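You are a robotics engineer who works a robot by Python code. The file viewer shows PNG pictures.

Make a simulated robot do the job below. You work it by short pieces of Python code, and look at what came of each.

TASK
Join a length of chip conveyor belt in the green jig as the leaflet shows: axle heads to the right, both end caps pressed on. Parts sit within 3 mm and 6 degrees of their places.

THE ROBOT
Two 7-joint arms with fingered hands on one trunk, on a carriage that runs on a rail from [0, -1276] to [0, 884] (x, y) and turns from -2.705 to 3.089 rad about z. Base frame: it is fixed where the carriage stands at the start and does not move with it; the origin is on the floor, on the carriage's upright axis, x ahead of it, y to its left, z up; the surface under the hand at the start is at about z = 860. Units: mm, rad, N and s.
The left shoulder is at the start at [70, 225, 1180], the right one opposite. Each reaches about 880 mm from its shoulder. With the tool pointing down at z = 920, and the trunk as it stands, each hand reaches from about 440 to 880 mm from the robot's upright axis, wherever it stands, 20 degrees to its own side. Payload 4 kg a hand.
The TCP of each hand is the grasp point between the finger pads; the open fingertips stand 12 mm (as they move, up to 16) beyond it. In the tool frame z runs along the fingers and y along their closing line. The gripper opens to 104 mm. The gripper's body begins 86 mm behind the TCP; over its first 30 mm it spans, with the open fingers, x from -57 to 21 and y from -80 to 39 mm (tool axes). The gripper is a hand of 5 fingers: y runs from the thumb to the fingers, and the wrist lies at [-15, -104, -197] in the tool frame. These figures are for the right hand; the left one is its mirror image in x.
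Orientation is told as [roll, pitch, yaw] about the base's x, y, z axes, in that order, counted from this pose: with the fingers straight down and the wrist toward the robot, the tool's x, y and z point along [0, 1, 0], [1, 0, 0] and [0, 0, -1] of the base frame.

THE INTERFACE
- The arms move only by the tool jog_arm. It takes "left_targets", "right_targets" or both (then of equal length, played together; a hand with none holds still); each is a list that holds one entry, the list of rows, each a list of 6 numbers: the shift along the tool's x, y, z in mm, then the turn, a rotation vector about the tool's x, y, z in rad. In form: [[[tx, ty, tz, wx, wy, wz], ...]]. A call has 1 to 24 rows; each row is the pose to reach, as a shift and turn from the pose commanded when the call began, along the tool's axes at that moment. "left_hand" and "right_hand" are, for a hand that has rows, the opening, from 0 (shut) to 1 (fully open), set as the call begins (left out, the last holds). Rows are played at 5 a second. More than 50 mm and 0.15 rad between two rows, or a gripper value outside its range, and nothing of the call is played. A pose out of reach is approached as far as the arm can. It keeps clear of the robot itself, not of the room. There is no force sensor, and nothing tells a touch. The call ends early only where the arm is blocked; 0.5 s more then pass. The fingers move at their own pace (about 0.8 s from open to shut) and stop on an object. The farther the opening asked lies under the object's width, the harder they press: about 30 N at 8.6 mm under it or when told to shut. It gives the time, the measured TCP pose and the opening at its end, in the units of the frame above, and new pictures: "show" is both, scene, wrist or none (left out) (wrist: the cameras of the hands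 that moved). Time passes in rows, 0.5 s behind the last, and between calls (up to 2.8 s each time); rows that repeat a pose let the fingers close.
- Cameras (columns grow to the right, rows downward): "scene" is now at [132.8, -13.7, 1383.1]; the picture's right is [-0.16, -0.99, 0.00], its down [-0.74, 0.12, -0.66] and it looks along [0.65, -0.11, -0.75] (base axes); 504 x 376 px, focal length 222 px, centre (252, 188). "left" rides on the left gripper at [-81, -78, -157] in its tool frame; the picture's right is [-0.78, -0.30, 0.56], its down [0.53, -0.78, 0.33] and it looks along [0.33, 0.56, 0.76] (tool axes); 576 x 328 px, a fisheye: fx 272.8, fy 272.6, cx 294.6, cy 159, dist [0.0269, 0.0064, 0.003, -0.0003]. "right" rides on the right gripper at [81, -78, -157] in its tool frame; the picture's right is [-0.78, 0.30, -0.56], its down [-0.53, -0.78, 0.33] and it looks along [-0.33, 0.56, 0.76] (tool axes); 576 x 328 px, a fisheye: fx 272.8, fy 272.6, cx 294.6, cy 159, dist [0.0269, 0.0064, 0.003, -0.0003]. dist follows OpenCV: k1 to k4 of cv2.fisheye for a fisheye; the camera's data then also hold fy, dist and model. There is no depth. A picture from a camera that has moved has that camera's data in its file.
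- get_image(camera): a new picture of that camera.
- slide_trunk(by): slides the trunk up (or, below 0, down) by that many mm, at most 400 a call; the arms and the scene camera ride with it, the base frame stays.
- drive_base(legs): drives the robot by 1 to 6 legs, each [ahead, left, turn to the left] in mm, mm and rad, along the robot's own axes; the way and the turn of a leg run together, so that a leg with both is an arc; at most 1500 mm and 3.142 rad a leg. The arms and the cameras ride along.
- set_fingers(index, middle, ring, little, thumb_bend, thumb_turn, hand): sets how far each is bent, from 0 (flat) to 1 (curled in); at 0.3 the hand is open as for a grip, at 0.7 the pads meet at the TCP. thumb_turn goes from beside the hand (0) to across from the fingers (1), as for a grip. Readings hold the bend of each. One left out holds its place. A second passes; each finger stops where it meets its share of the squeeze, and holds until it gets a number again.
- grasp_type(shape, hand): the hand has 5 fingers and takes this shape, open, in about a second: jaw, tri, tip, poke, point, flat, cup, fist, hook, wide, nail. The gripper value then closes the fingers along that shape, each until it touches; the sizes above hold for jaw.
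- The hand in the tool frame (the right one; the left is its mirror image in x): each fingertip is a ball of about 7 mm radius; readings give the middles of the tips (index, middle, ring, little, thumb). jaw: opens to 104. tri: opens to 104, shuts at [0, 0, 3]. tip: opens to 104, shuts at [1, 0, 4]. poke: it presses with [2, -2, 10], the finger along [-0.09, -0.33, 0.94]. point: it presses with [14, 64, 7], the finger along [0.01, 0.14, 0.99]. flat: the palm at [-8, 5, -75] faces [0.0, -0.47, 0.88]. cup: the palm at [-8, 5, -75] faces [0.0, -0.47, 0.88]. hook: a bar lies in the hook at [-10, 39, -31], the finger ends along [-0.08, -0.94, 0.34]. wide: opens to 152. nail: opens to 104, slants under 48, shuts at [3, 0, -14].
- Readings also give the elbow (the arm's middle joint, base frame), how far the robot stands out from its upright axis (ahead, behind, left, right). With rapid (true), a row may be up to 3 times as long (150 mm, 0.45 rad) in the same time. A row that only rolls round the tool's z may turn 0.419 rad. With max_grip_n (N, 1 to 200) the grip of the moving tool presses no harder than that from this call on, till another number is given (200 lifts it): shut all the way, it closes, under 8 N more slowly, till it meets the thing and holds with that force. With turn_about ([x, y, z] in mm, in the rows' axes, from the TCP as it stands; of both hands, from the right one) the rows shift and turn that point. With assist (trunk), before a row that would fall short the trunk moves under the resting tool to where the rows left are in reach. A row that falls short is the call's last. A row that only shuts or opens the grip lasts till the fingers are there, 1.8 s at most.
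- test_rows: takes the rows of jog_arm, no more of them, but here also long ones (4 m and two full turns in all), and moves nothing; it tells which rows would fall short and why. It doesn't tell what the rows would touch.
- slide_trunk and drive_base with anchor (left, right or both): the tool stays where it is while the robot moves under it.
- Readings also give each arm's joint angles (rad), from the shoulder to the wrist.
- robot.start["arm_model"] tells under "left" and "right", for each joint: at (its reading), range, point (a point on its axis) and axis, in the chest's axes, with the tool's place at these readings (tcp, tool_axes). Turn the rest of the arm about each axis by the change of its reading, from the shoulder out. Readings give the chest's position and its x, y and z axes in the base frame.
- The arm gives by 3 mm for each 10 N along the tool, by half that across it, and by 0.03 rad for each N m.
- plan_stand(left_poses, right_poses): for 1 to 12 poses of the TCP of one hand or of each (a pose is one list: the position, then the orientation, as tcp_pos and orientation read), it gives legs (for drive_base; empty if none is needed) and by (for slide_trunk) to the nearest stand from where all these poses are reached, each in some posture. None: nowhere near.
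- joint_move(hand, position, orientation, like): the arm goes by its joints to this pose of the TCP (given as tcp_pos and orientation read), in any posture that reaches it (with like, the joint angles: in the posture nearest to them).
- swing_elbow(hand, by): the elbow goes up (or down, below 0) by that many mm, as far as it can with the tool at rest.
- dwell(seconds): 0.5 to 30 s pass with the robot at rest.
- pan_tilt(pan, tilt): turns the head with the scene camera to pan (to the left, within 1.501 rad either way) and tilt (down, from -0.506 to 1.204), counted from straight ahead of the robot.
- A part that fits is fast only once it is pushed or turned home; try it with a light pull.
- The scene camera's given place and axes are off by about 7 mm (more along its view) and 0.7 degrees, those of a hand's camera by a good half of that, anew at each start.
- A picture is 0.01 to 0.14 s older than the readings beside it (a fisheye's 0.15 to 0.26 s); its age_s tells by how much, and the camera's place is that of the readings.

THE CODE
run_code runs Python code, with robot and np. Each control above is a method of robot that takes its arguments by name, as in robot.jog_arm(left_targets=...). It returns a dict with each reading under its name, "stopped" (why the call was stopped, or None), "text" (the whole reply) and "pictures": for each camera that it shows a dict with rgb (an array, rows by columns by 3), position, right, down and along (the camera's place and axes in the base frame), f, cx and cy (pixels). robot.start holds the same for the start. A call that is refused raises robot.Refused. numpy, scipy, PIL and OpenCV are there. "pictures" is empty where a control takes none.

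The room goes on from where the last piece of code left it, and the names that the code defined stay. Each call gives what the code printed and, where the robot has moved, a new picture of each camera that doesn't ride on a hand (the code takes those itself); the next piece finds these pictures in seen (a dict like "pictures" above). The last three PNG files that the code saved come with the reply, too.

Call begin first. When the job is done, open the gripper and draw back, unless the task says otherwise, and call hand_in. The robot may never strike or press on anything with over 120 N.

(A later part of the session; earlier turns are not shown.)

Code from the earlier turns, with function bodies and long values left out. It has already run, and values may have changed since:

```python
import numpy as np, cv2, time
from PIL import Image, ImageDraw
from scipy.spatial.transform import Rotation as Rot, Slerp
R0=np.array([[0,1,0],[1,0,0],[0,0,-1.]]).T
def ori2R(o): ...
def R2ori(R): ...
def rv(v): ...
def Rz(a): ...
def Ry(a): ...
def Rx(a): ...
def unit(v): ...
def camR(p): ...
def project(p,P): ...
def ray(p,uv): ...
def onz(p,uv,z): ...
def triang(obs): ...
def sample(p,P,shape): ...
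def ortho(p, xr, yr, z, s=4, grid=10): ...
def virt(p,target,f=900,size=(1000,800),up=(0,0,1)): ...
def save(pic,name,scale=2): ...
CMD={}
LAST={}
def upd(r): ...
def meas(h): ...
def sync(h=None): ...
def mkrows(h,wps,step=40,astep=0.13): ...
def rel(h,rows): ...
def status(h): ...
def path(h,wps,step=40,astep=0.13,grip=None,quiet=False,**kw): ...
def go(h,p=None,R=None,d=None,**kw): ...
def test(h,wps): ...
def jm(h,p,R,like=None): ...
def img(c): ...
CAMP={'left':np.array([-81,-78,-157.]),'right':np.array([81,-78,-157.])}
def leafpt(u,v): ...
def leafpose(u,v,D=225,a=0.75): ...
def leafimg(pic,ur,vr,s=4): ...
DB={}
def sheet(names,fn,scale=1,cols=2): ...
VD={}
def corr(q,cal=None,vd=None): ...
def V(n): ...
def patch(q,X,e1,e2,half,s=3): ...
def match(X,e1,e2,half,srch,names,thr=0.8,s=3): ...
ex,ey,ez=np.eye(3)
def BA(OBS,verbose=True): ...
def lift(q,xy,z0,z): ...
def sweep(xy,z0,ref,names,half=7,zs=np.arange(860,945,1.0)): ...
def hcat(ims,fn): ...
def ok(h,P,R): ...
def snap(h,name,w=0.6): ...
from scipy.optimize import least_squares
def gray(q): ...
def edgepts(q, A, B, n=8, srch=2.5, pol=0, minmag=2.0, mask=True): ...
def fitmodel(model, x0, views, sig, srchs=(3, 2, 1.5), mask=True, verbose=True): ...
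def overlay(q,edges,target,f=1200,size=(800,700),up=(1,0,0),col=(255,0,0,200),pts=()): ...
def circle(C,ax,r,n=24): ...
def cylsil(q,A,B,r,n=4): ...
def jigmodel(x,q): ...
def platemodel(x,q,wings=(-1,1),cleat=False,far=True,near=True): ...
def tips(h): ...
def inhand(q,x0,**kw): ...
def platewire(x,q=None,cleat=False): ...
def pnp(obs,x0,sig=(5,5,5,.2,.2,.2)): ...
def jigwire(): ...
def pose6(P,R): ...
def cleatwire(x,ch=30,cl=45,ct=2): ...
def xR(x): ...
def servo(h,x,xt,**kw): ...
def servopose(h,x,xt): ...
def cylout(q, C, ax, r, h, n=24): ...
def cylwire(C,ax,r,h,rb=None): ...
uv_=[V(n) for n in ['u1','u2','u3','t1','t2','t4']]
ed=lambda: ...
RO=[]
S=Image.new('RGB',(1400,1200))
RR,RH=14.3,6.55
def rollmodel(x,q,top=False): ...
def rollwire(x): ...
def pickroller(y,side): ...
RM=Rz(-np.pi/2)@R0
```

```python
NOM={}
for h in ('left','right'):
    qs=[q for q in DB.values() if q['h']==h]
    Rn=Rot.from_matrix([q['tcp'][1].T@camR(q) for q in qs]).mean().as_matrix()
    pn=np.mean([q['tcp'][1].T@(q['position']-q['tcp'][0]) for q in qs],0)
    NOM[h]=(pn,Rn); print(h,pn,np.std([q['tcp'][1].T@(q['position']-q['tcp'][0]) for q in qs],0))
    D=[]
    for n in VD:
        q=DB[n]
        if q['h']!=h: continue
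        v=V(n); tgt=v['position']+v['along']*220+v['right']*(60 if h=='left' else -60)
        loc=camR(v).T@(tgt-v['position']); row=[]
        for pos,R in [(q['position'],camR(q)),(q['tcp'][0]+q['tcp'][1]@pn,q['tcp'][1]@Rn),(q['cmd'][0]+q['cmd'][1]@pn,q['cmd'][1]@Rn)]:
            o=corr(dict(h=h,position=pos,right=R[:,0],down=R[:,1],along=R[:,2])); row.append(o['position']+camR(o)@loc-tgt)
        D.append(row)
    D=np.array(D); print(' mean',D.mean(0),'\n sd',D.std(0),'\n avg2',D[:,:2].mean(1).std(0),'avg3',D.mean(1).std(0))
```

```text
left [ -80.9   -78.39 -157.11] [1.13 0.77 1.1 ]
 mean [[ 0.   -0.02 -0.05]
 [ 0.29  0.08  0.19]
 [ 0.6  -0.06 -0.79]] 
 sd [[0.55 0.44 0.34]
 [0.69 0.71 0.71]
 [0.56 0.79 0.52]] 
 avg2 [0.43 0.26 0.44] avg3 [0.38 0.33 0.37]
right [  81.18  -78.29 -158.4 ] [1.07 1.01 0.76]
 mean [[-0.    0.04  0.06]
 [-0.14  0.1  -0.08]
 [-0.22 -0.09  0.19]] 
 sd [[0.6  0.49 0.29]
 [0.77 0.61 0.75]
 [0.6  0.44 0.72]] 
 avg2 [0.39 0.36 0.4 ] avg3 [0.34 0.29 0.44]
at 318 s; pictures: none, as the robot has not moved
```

```python
def V(n,usecmd=True):
    q=DB[n]
    if n in VD: return corr(q,vd=VD[n])
    pn,Rn=NOM[q['h']]
    Ps=[q['position'],q['tcp'][0]+q['tcp'][1]@pn,q['cmd'][0]+q['cmd'][1]@pn]
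    Rs=[camR(q),q['tcp'][1]@Rn,q['cmd'][1]@Rn]
    w=np.array([.45,.3,.25]) if usecmd and np.linalg.norm(q['tcp'][0]-q['cmd'][0])<2.8 else np.array([.55,.45,0])
    R=Rot.from_matrix(Rs).mean(w).as_matrix(); o=dict(q); o.update(position=w@np.array(Ps),right=R[:,0],down=R[:,1],along=R[:,2])
    return corr(o)
uv_=[V(n) for n in ['u1','u2','u3','t1','t2','t4','u4','u5']]
RO=[]
for y in (289,239,189,139):
    f=lambda x,q:[e if (e is not None and e[0][2]>x[2]-8) else None for e in cylout(q,np.array(x[:3]),ey,x[3],x[4])]
    RO.append(fitmodel(f,[527.3,y,886,14.2,6.5],uv_,[2,2,2,.7,.5],srchs=(1.5,1.5,1.2)))
hcat([overlay(V(n),ed(),[526,260,886],1400,(750,700)) for n in ['u4','u5']],'o.png')
hcat([overlay(V(n),ed(),[526,280,886],1400,(750,700)) for n in ['g','g2']],'o2.png')
```

```text
fit [527.348, 288.897, 886.662, 14.396, 6.293] 
 sd [0.133, 0.077, 0.374, 0.069, 0.112] n 91 med px 0.27
fit [527.642, 239.2, 886.392, 14.541, 6.296] 
 sd [0.074, 0.066, 0.207, 0.051, 0.071] n 122 med px 0.2
fit [527.754, 188.89, 886.325, 14.379, 6.778] 
 sd [0.064, 0.056, 0.168, 0.05, 0.069] n 167 med px 0.21
fit [527.758, 138.892, 886.553, 14.407, 6.672] 
 sd [0.062, 0.057, 0.165, 0.048, 0.063] n 191 med px 0.22
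at 318 s; pictures: o.png, o2.png
```

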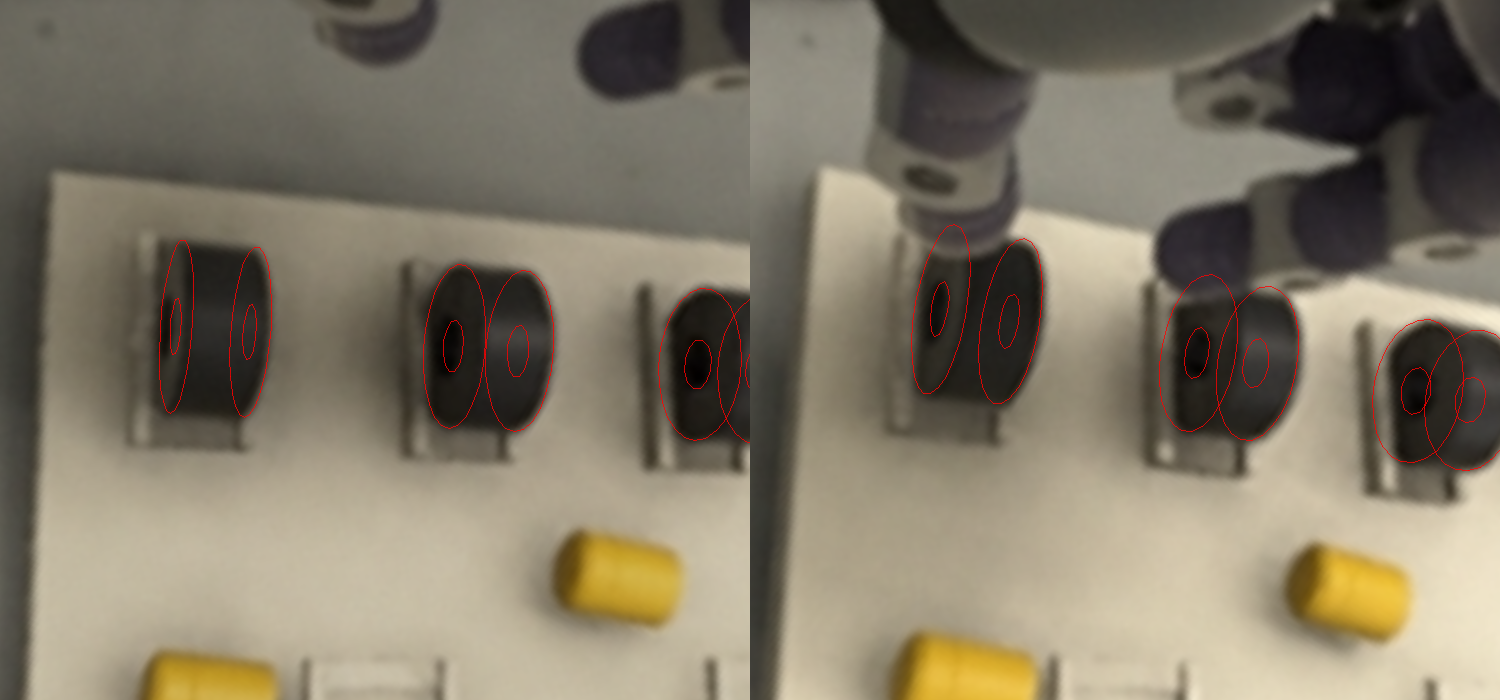

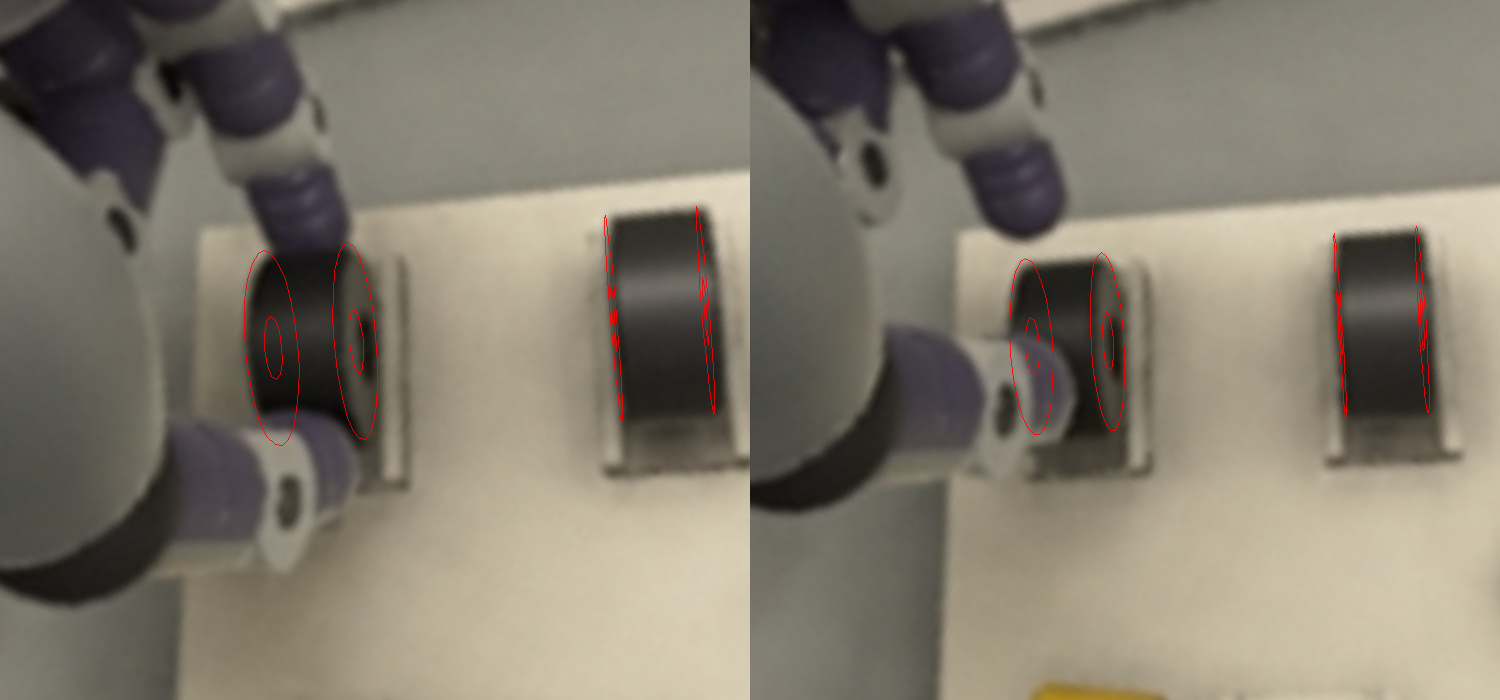

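```python
def pickroller(y):
    C=np.array([527.6,y,886.0]); R=RM
    G=C+[0.8,0,8.5+3.5-0.5]
    go('left',G+[0,0,40],R,grip=0.22,quiet=True)
    go('left',G,R,step=9,quiet=True)
    upd(robot.dwell(seconds=0.5)); status('left')
    path('left',[(G,R)]*6,grip=0.03,max_grip_n=7,quiet=True); status('left'); print(tips('left')[[0,4]]-C)
    snap('left','g',0.5)
    go('left',d=[0,0,25],step=6,quiet=True)
    snap('left','g2',0.5); status('left'); print(tips('left')[[0,4]]-C-[0,0,25])
    hcat([overlay(V('g'),rollwire([*C,0,0]),C,1800,(700,700)),overlay(V('g2'),rollwire([*(C+[0,0,25]),0,0]),C+[0,0,25],1800,(700,700))],'o.png')
    return G-C
off=pickroller(288.9)
```

```text
left t=320.3 tcp [528. 290. 897.] err [-0.4  1.1 -0.5] rerr [-0.003, -0.005, 0.001] gap 22.8 stop None
left t=322.4 tcp [528.  290.4 896.7] err [-0.4  1.5 -0.8] rerr [-0.003, -0.005, 0.001] gap 9.0 stop None
[[-1.18 -7.61  7.52]
 [ 0.2  14.99  7.66]]
left t=324.7 tcp [526.6 291.  921.1] err [-1.8  2.1 -1.4] rerr [-0.003, -0.005, 0.001] gap 8.9 stop None
[[-2.58 -7.01  6.92]
 [-1.   14.59  7.16]]
at 325 s; pictures: scene, o.png
```

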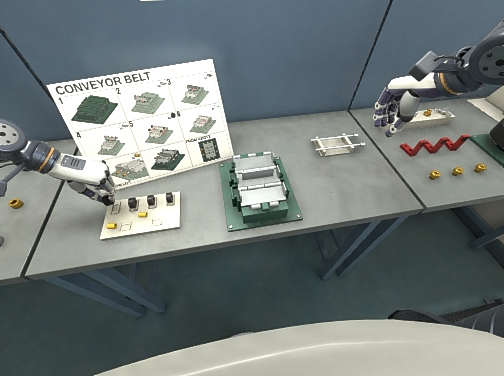

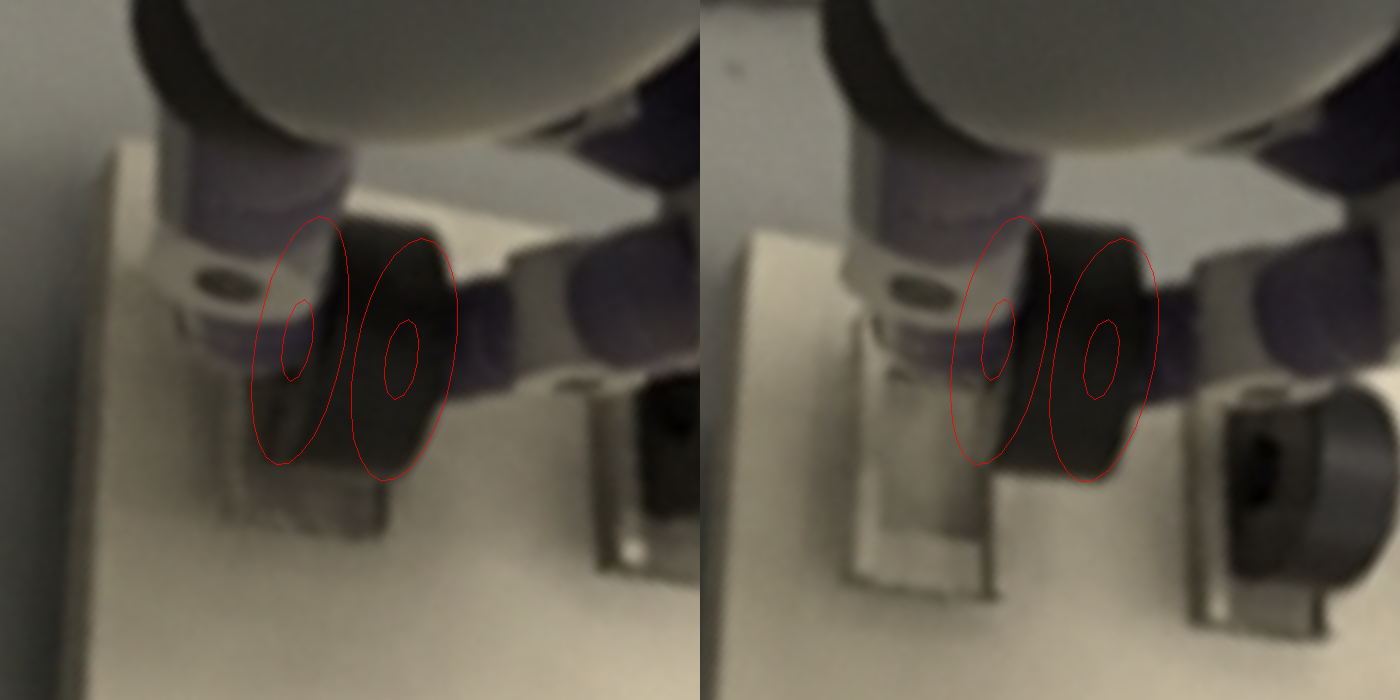

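```python
PK={'NL':np.array([495.9,-48.3,919.]),'FL':np.array([559.5,-48.3,919.]),'NR':np.array([495.9,-184.0,919.]),'FR':np.array([559.5,-184.0,919.])}
# right camera in front of the jig, looking ahead and down
RV=Rz(0.0)@Ry(-0.45)@R0
print(ok('right',[470,-170,1010],RV))
go('right',[450,-250,1050],RV,quiet=True)
go('right',[470,-170,1000],RV,quiet=True)
path('left',[(CMD['left'][0]+[0,0,60],RM),(PK['NL']+off+[0,10,50],RM),(PK['NL']+off+[0,5,35],RM)],step=25)
snap('left','hl',0.5); snap('right','hr',0)
c=PK['NL']+[0,5,35]
hcat([overlay(V('hl'),rollwire([*c,0,0]),c,1800,(700,700)),overlay(V('hr'),rollwire([*c,0,0]),c,2000,(700,700),up=(0,0,1))],'o.png')
save(DB['hr'],'right.png',2); print(tips('left')[[0,4]]-c)
```

```text
right hand would fall short: row 1 (row 1: joint 4 at its end (1 is at the shoulder); short by 72.0 mm and 0.14 rad; the last pose is in reach with the trunk moved by 50.0 mm; with assist the robot looks for a place from which the rows are in reach)
False
left t=331.2 tcp [496.9 -42.3 964.6] err [ 0.2  1.  -0.9] rerr [-0.003, -0.005, 0.001] gap 7.3 stop None
[[-0.88 -8.51  7.42]
 [ 0.2  12.69  8.56]]
at 332 s; pictures: scene, o.png, right.png
```

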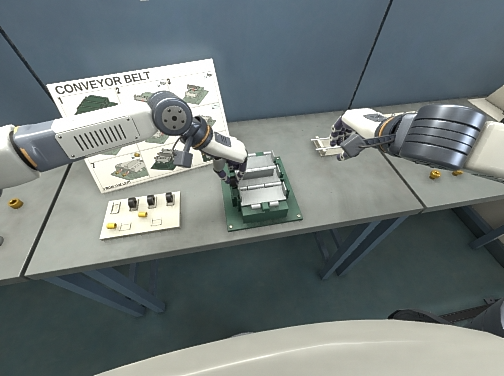

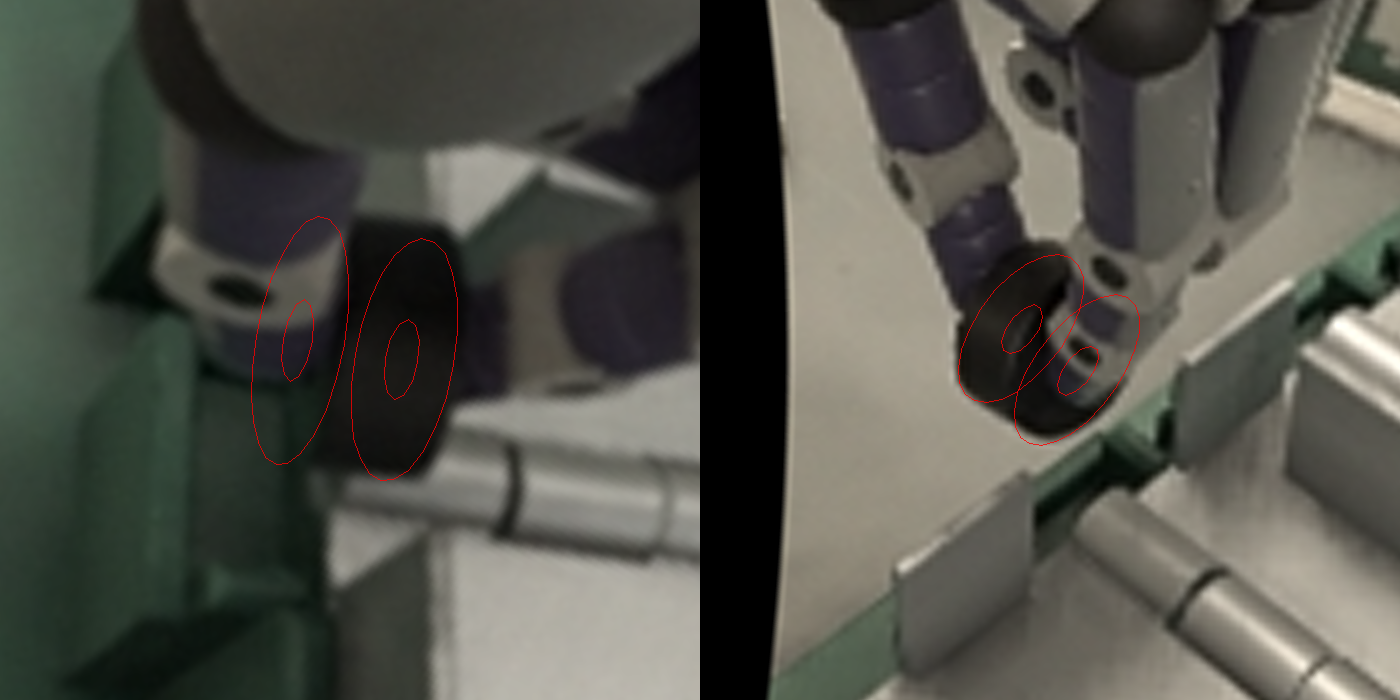

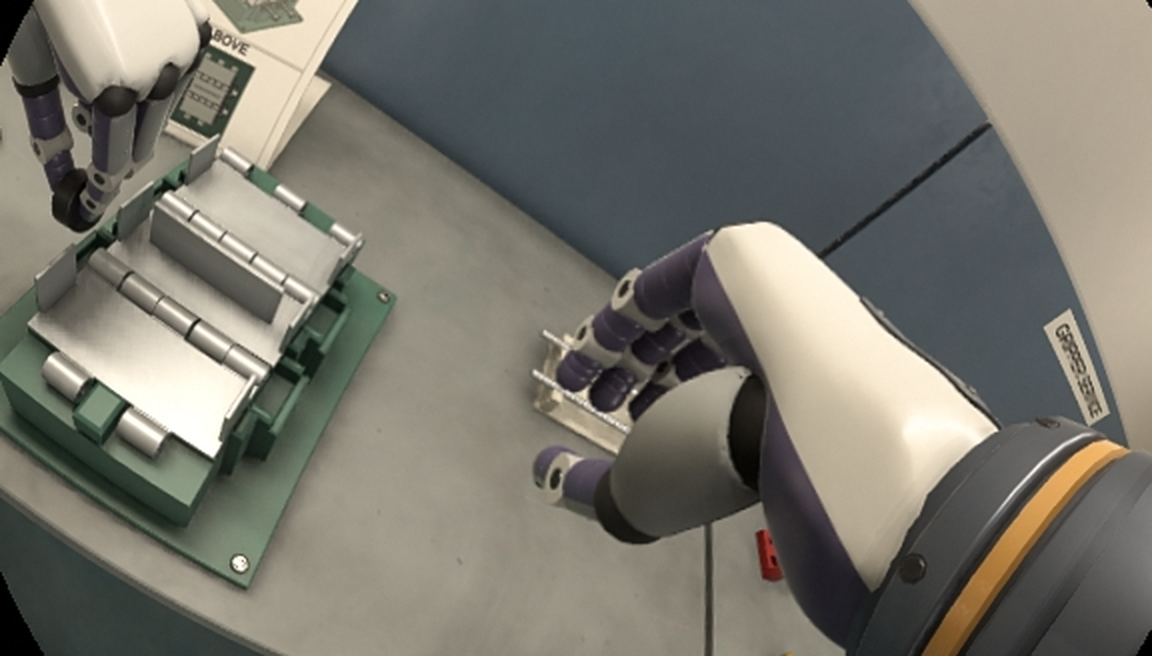

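```python
status('right'); print(LAST['right_joint angles']); sync('right')
_path=path
def path(h,wps,**kw):
    r=_path(h,wps,**kw)
    if 'short' in r['text'] or np.linalg.norm(meas(h)[0]-CMD[h][0])>12:
        print('!!! SHORT/OFF', [l for l in r['text'].split('\n') if 'short' in l]); status(h); sync(h); raise RuntimeError('fell short')
    return r
from scipy.spatial import ConvexHull
def hulldist(v,C,ax,r,h,pts):
    ax=unit(ax); a=unit(np.cross(ax,[0.1,0.02,1])); b=np.cross(ax,a); t=np.linspace(0,2*np.pi,72,endpoint=False)
    ring=r*(np.outer(np.cos(t),a)+np.outer(np.sin(t),b))
    uv=project(v,np.r_[C+ax*h+ring,C-ax*h+ring]); H=ConvexHull(uv).equations
    return (np.array(pts)@H[:,:2].T+H[:,2]).max(1)*np.linalg.norm(C-v['position'])/v['f']
def fitsil(obs,x0,r,h,sig=(3,3,3,.3,.3)):
    x0=np.array(x0,float); sig=np.array(sig)
    def f(x): return np.r_[np.concatenate([hulldist(v,x[:3],Rz(x[3])@Rx(x[4])@ey,r,h,p) for v,p in obs])/0.3,(x-x0)/sig]
    s=least_squares(f,x0,x_scale=sig,loss='soft_l1',diff_step=None); sd=np.sqrt(np.diag(np.linalg.inv(s.jac.T@s.jac)))
    print('pose',s.x[:3],np.degrees(s.x[3:]),'sd',sd[:3],np.degrees(sd[3:]),'rms mm',np.sqrt(np.mean(s.fun[:-5]**2)).round(2)*0.3); return s.x
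v1=virt(V('hl'),c,1800,(700,700),(1,0,0)); v2=virt(V('hr'),c,2000,(700,700),(0,0,1))
x=fitsil([(v1,[(375,218),(420,224),(440,230),(458,260),(462,285),(450,410),(440,450),(428,468),(400,472),(350,468),(325,463)]),(v2,[(262,318),(258,350),(262,385),(285,410),(310,425),(340,434),(370,428),(400,410),(424,385),(300,255),(330,241),(360,245)])],[*c,0,-0.2],RR,6.3)
def br(im,g=0.55): return Image.fromarray((255*(np.array(im)/255.)**g).astype(np.uint8))
hcat([br(overlay(V('hl'),rollwire(x),c,1800,(700,700))),br(overlay(V('hr'),rollwire(x),c,2000,(700,700),up=(0,0,1)))],'o.png')
hcat([br(overlay(V('hl'),[],c,1800,(700,700))),br(overlay(V('hr'),[],c,2000,(700,700),up=(0,0,1)))],'o2.png')
```

```text
right t=331.7 tcp [ 461.8 -285.  1062.3] err [  -8.2 -115.    62.3] rerr [-0.003, 0.145, 0.002] gap 20.2 stop None
[1.325, 1.485, -1.232, 2.51, 0.782, -1.183, 1.173]
pose [494.78 -44.26 958.4 ] [ -0.89 -12.05] sd [0.2  0.19 0.32] [1.24 1.47] rms mm 0.429
at 332 s; pictures: o.png, o2.png
```

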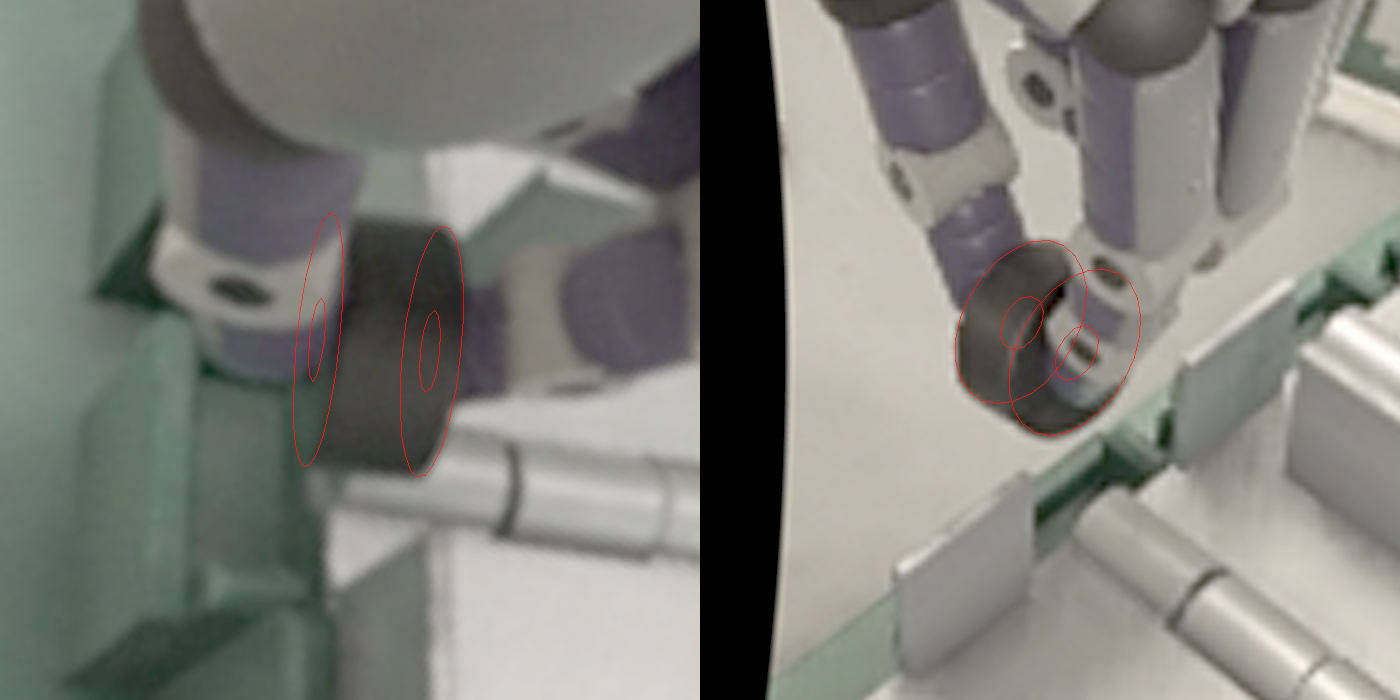

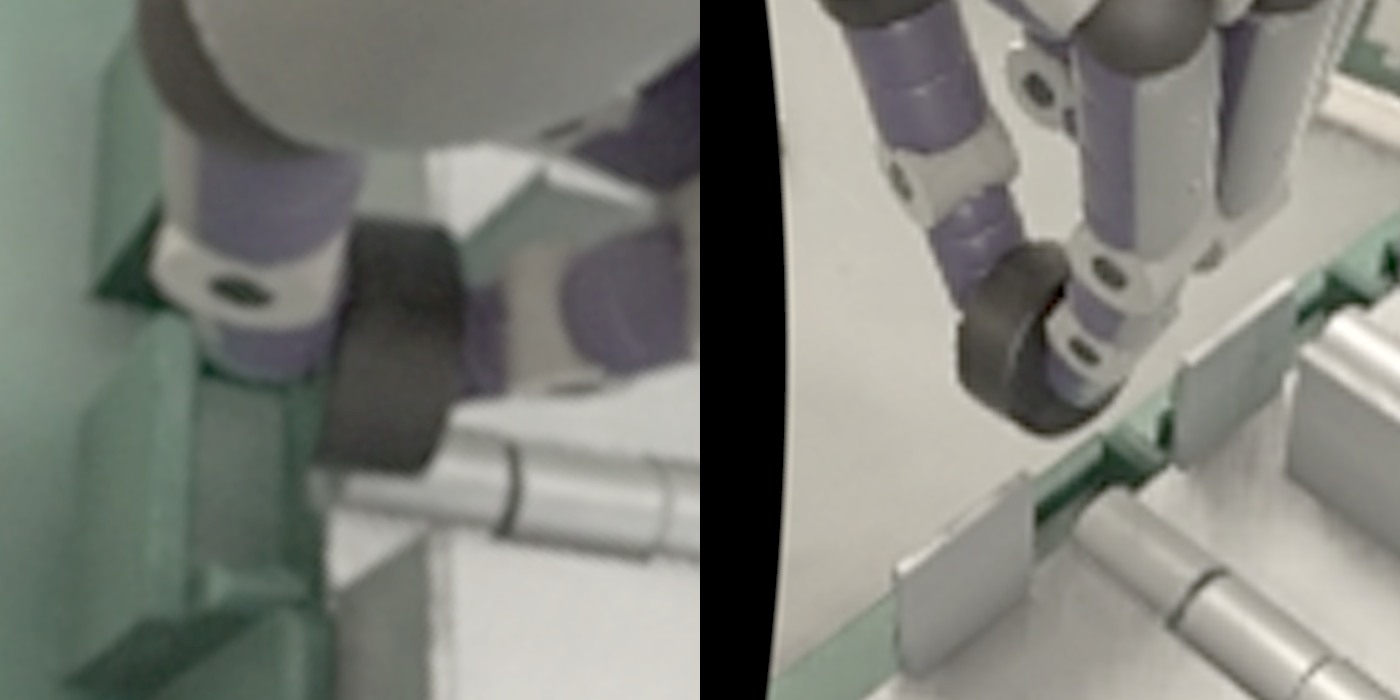

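```python
go('right',[500,-290,1040],R0,quiet=True)
assert ok('right',[490,-160,1000],R0)
go('right',[490,-160,1000],R0)
snap('left','hl',0.5); snap('right','hr',0)
def two(c,x=None,fn='o.png',fl=1800,fr=2200):
    E=rollwire(x) if x is not None else []
    hcat([br(overlay(V('hl'),E,c,fl,(700,700))),br(overlay(V('hr'),E,c,fr,(700,700),up=(1,0,0)))],fn)
two(c,x); two(c,None,'o2.png'); print(tips('left')[[0,4]]-c,LAST['left_finger_gap'])
```

```text
right t=334.1 tcp [ 489.5 -161.7  997.8] err [-0.5 -1.7 -2.2] rerr [0.0, 0.001, 0.0] gap 20.2 stop None
[[-0.88 -8.41  7.52]
 [ 0.2  12.79  8.66]] 7.3
at 335 s; pictures: scene, o.png, o2.png
```

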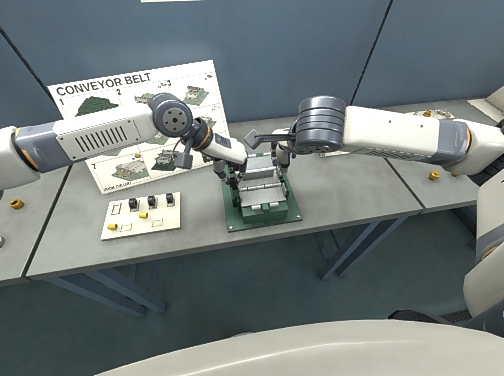

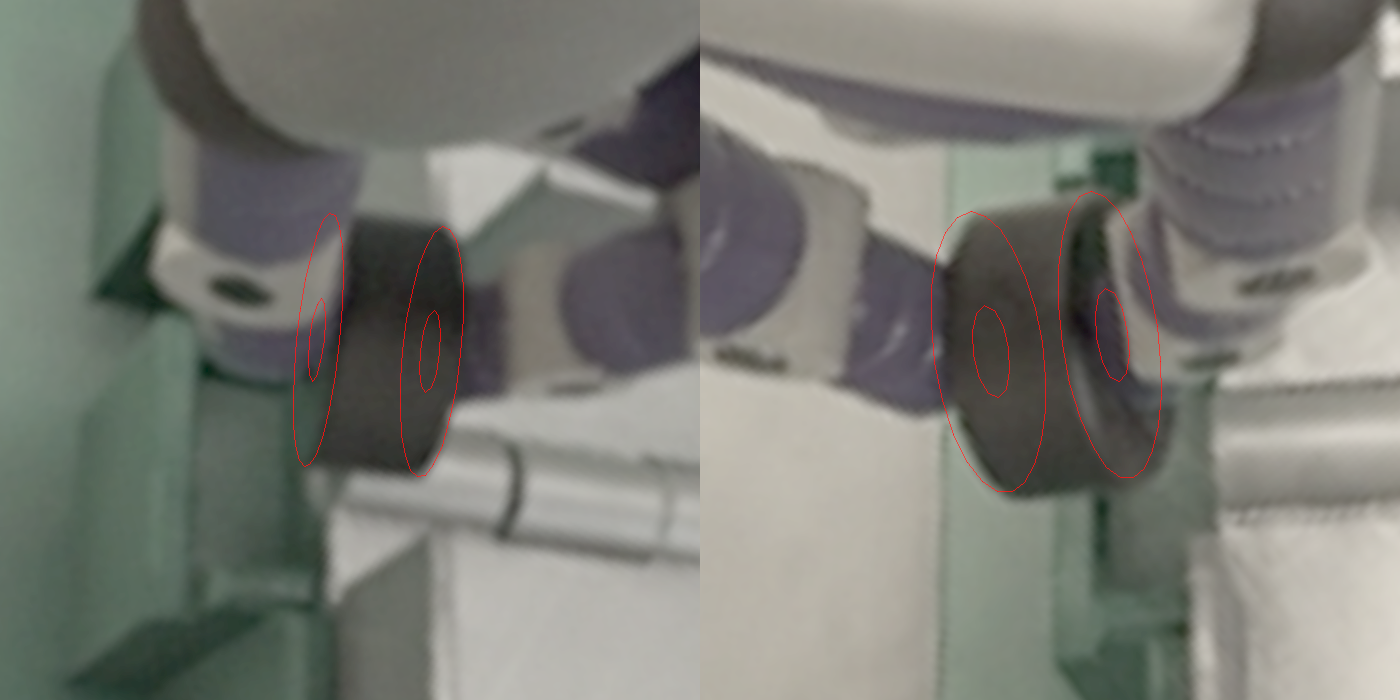

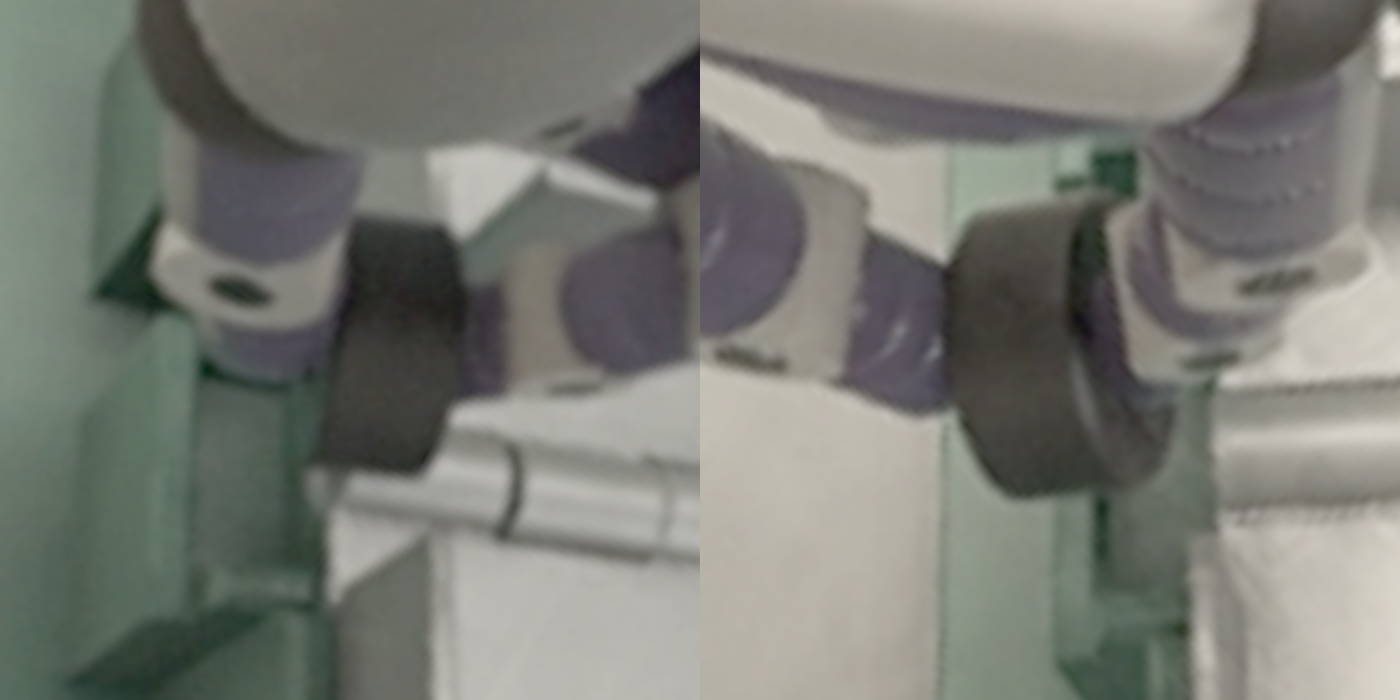

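```python
v1=virt(V('hl'),c,1800,(700,700),(1,0,0)); v2=virt(V('hr'),c,2200,(700,700),(1,0,0))
p1=[(375,218),(420,224),(440,230),(458,260),(462,285),(450,410),(440,450),(428,468),(400,472),(350,468),(325,463)]
p2=[(a-700,b) for a,b in [(945,280),(945,330),(953,390),(970,440),(990,480),(1015,497),(1060,493),(1110,487),(1145,482),(1168,450),(1173,420),(960,232),(985,212),(1040,203),(1090,193)]]
for h in (5.5,6,6.5):
    x=fitsil([(v1,p1),(v2,p2)],[*c,0,-0.2],RR,h)
RH=6.0
x=fitsil([(v1,p1),(v2,p2)],[*c,0,-0.2],RR,RH)
two(c,x); print((tips('left')[[0,4]]-x[:3])@Rz(x[3])@Rx(x[4]))
```

```text
pose [494.14 -45.74 959.38] [ -3.6  -17.36] sd [0.19 0.19 0.32] [1.29 0.92] rms mm 0.351
pose [494.82 -45.55 958.06] [ -2.91 -15.57] sd [0.19 0.19 0.33] [1.18 1.02] rms mm 0.351
pose [495.47 -45.31 956.69] [ -1.79 -13.49] sd [0.18 0.17 0.3 ] [1.05 0.93] rms mm 0.336
pose [494.82 -45.55 958.06] [ -2.91 -15.57] sd [0.19 0.19 0.33] [1.18 1.02] rms mm 0.351
[[ 0.51 -6.84  1.68]
 [ 0.51 13.3   8.48]]
at 335 s; pictures: o.png
```

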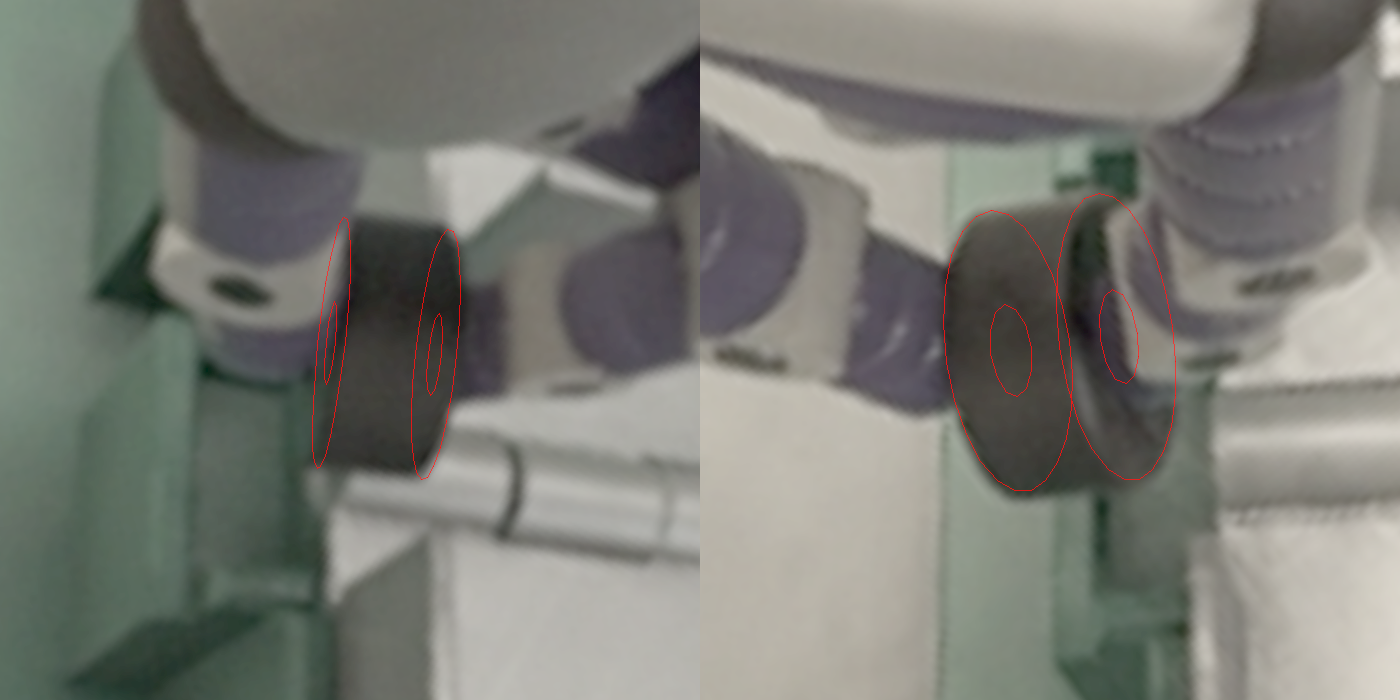

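```python
go('right',[490,-305,1000],R0,quiet=True)
def servopose5(h,x,ct):
    D=(Rz(x[3])@Rx(x[4])).T; pc,Rc=CMD[h]
    return np.array(ct)+D@(pc-np.array(x[:3])),D@Rc
c=PK['NR']+[0,-1,24]
P,R=servopose5('left',x,c)
assert ok('left',P,R)
pc,Rc=CMD['left']
path('left',[(pc+[0,0,28],Rc),(P+[0,0,45],R)],step=20,astep=0.08,quiet=True)
go('left',P,R,step=8)
snap('left','hl',0.5); snap('right','hr',0)
two(c,[*c,0,0]); two(c,None,'o2.png'); print(tips('left')[[0,4]]-c,LAST['left_finger_gap'])
```

```text
left t=340.1 tcp [ 497.  -183.9  949.5] err [-0.66  0.84 -1.3 ] rerr [-0.002, -0.003, -0.003] gap 9.9 stop None
[[-0.23 -7.05  0.76]
 [-0.58 12.99  7.85]] 9.9
at 341 s; pictures: scene, o.png, o2.png
```

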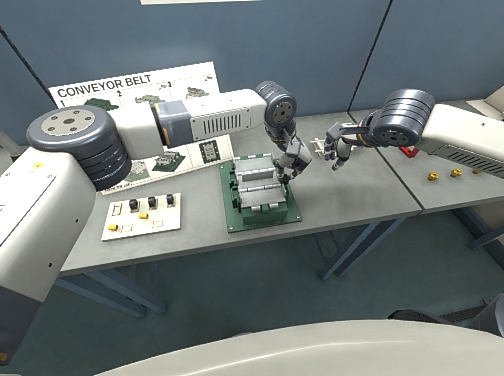

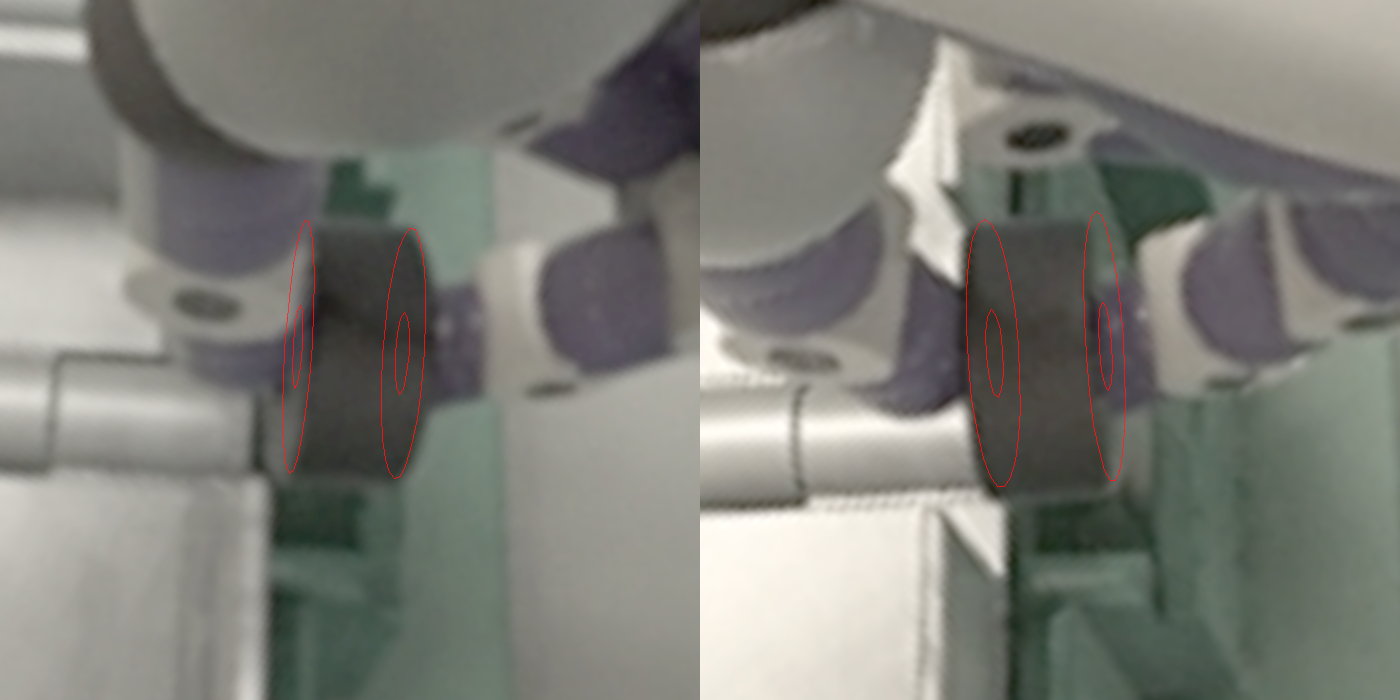

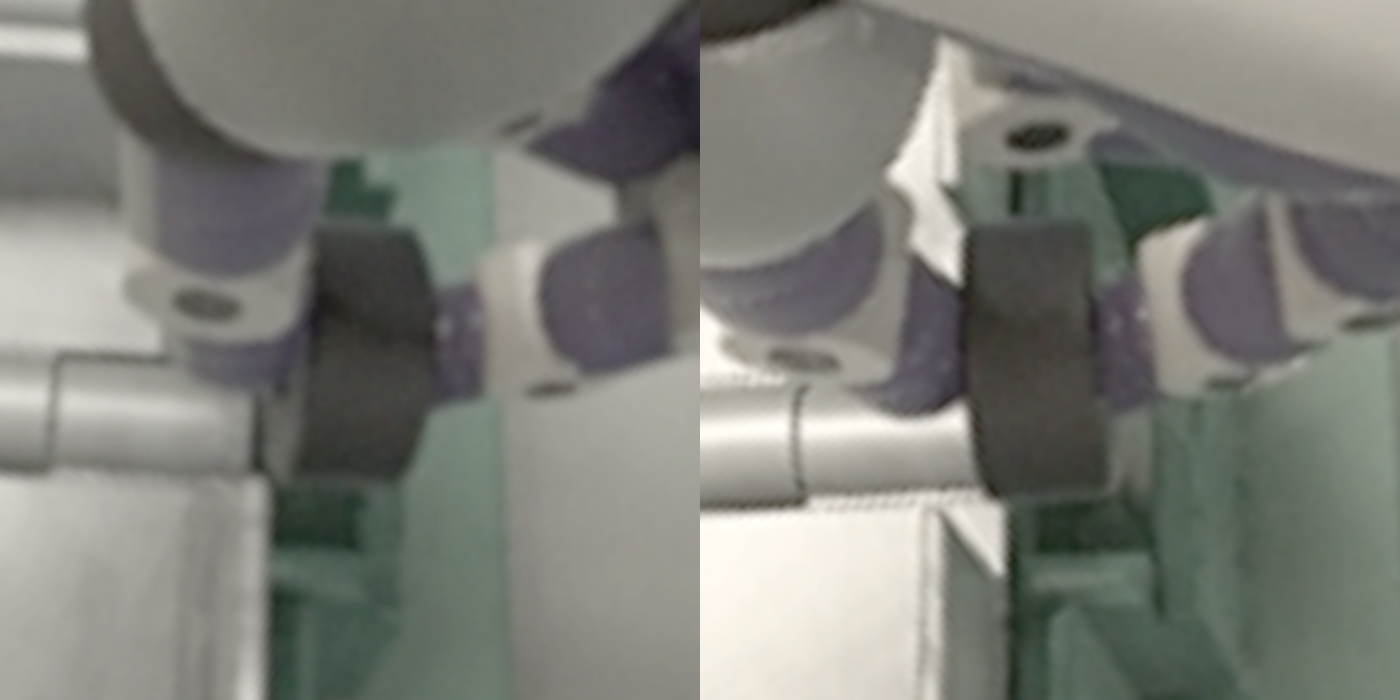

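```python
def vv(c,fl=1800,fr=2200): return virt(V('hl'),c,fl,(700,700),(1,0,0)),virt(V('hr'),c,fr,(700,700),(1,0,0))
v1,v2=vv(c)
p1=[(320,228),(370,228),(405,230),(422,245),(432,280),(427,405),(418,445),(405,475),(380,483),(330,481),(295,476),(272,462),(263,430)]
p2=[(a-700,b) for a,b in [(975,226),(1030,223),(1083,223),(1090,260),(966,260),(965,340),(972,430),(982,480),(1000,497),(1050,497),(1100,495),(1110,460)]]
for h in (5.5,6.5,6):
    x=fitsil([(v1,p1),(v2,p2)],[*c,0,0],RR,h)
def pocketwire(k):
    C=PK[k]; s=1 if k[1]=='L' else -1; E=[]
    for a in(-18.4,18.4): E.append((C+[a,-5,-2],C+[a,5,-2]))
    E.append((C+[-18,s*10.3,-8],C+[18,s*10.3,-8]))
    E+=circle(C+[0,-s*8.0,0],ey,7,16)
    return E
def two(c,x=None,fn='o.png',fl=1800,fr=2200,E2=[]):
    E=(rollwire(x) if x is not None else [])+E2
    hcat([br(overlay(V('hl'),E,c,fl,(700,700))),br(overlay(V('hr'),E,c,fr,(700,700),up=(1,0,0)))],fn)
two(c,x,E2=pocketwire('NR')); print((tips('left')[[0,4]]-x[:3])@Rz(x[3])@Rx(x[4]))
```

```text
pose [ 493.41 -184.29  946.94] [1.52 4.72] sd [0.24 0.14 0.48] [0.62 1.03] rms mm 0.46499999999999997
pose [ 494.85 -184.03  943.73] [2.61 5.79] sd [0.24 0.16 0.5 ] [0.99 0.74] rms mm 0.315
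pose [ 494.12 -183.99  945.39] [2.58 5.97] sd [0.22 0.12 0.45] [0.61 0.74] rms mm 0.258
[[ 1.19 -8.25 -0.78]
 [ 1.74 12.42  4.19]]
at 341 s; pictures: o.png
```

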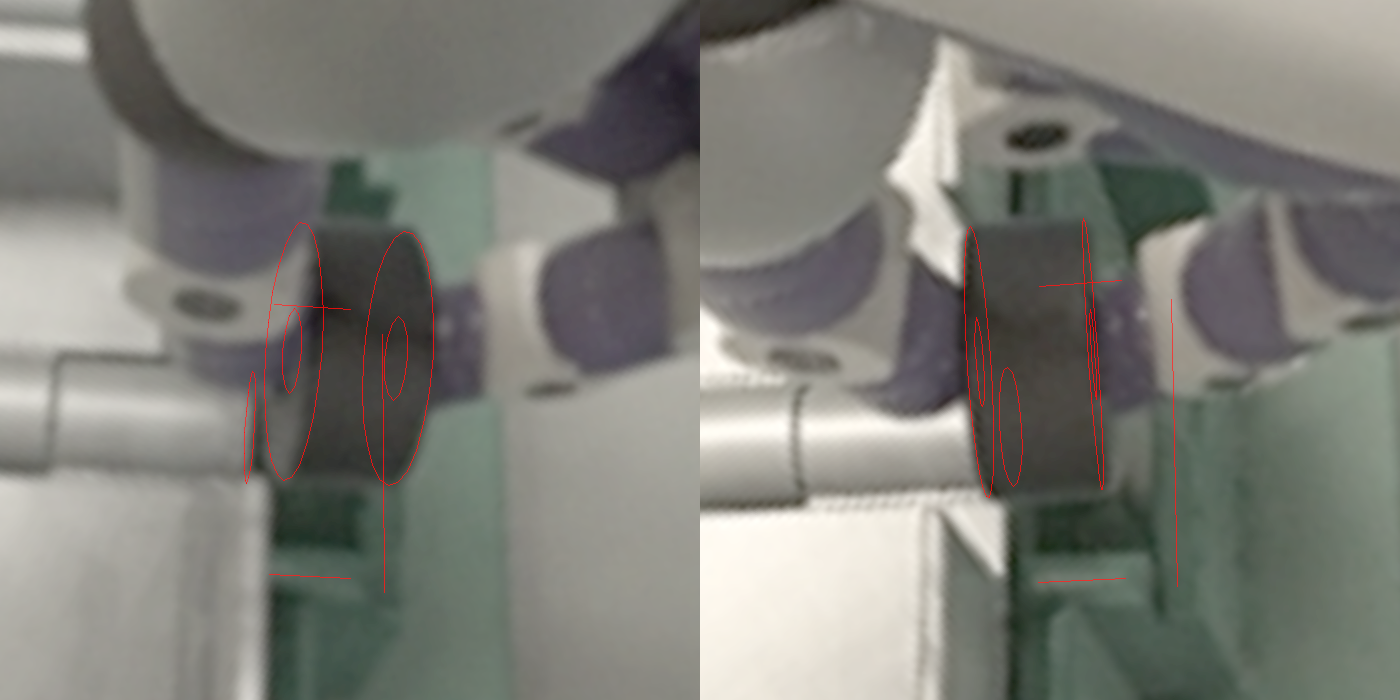

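```python
RH=6.3
x=fitsil([(v1,p1),(v2,p2)],[*c,0,0],RR,RH)
c=PK['NR']+[0,-0.3,12]
P,R=servopose5('left',x,c)
path('left',[(P+[0,0,8],R),(P,R)],step=3,astep=0.04)
snap('left','hl',0.5); snap('right','hr',0); status('left')
two(c,[*c,0,0],E2=pocketwire('NR')); two(c,None,'o2.png'); print(tips('left')[[0,4]],LAST['left_finger_gap'])
```

```text
pose [ 494.57 -184.04  944.33] [2.54 5.74] sd [0.23 0.15 0.47] [0.88 0.7 ] rms mm 0.261
left t=342.0 tcp [ 498.2 -184.8  935.2] err [-0.75 -0.32 -2.32] rerr [-0.001, 0.001, 0.002] gap 9.9 stop None
left t=342.5 tcp [ 498.4 -184.6  935.4] err [-0.55 -0.12 -2.12] rerr [-0.001, 0.001, 0.002] gap 9.9 stop None
[[ 496.83 -193.05  930.18]
 [ 497.31 -172.41  935.25]] 9.9
at 343 s; pictures: scene, o.png, o2.png
```

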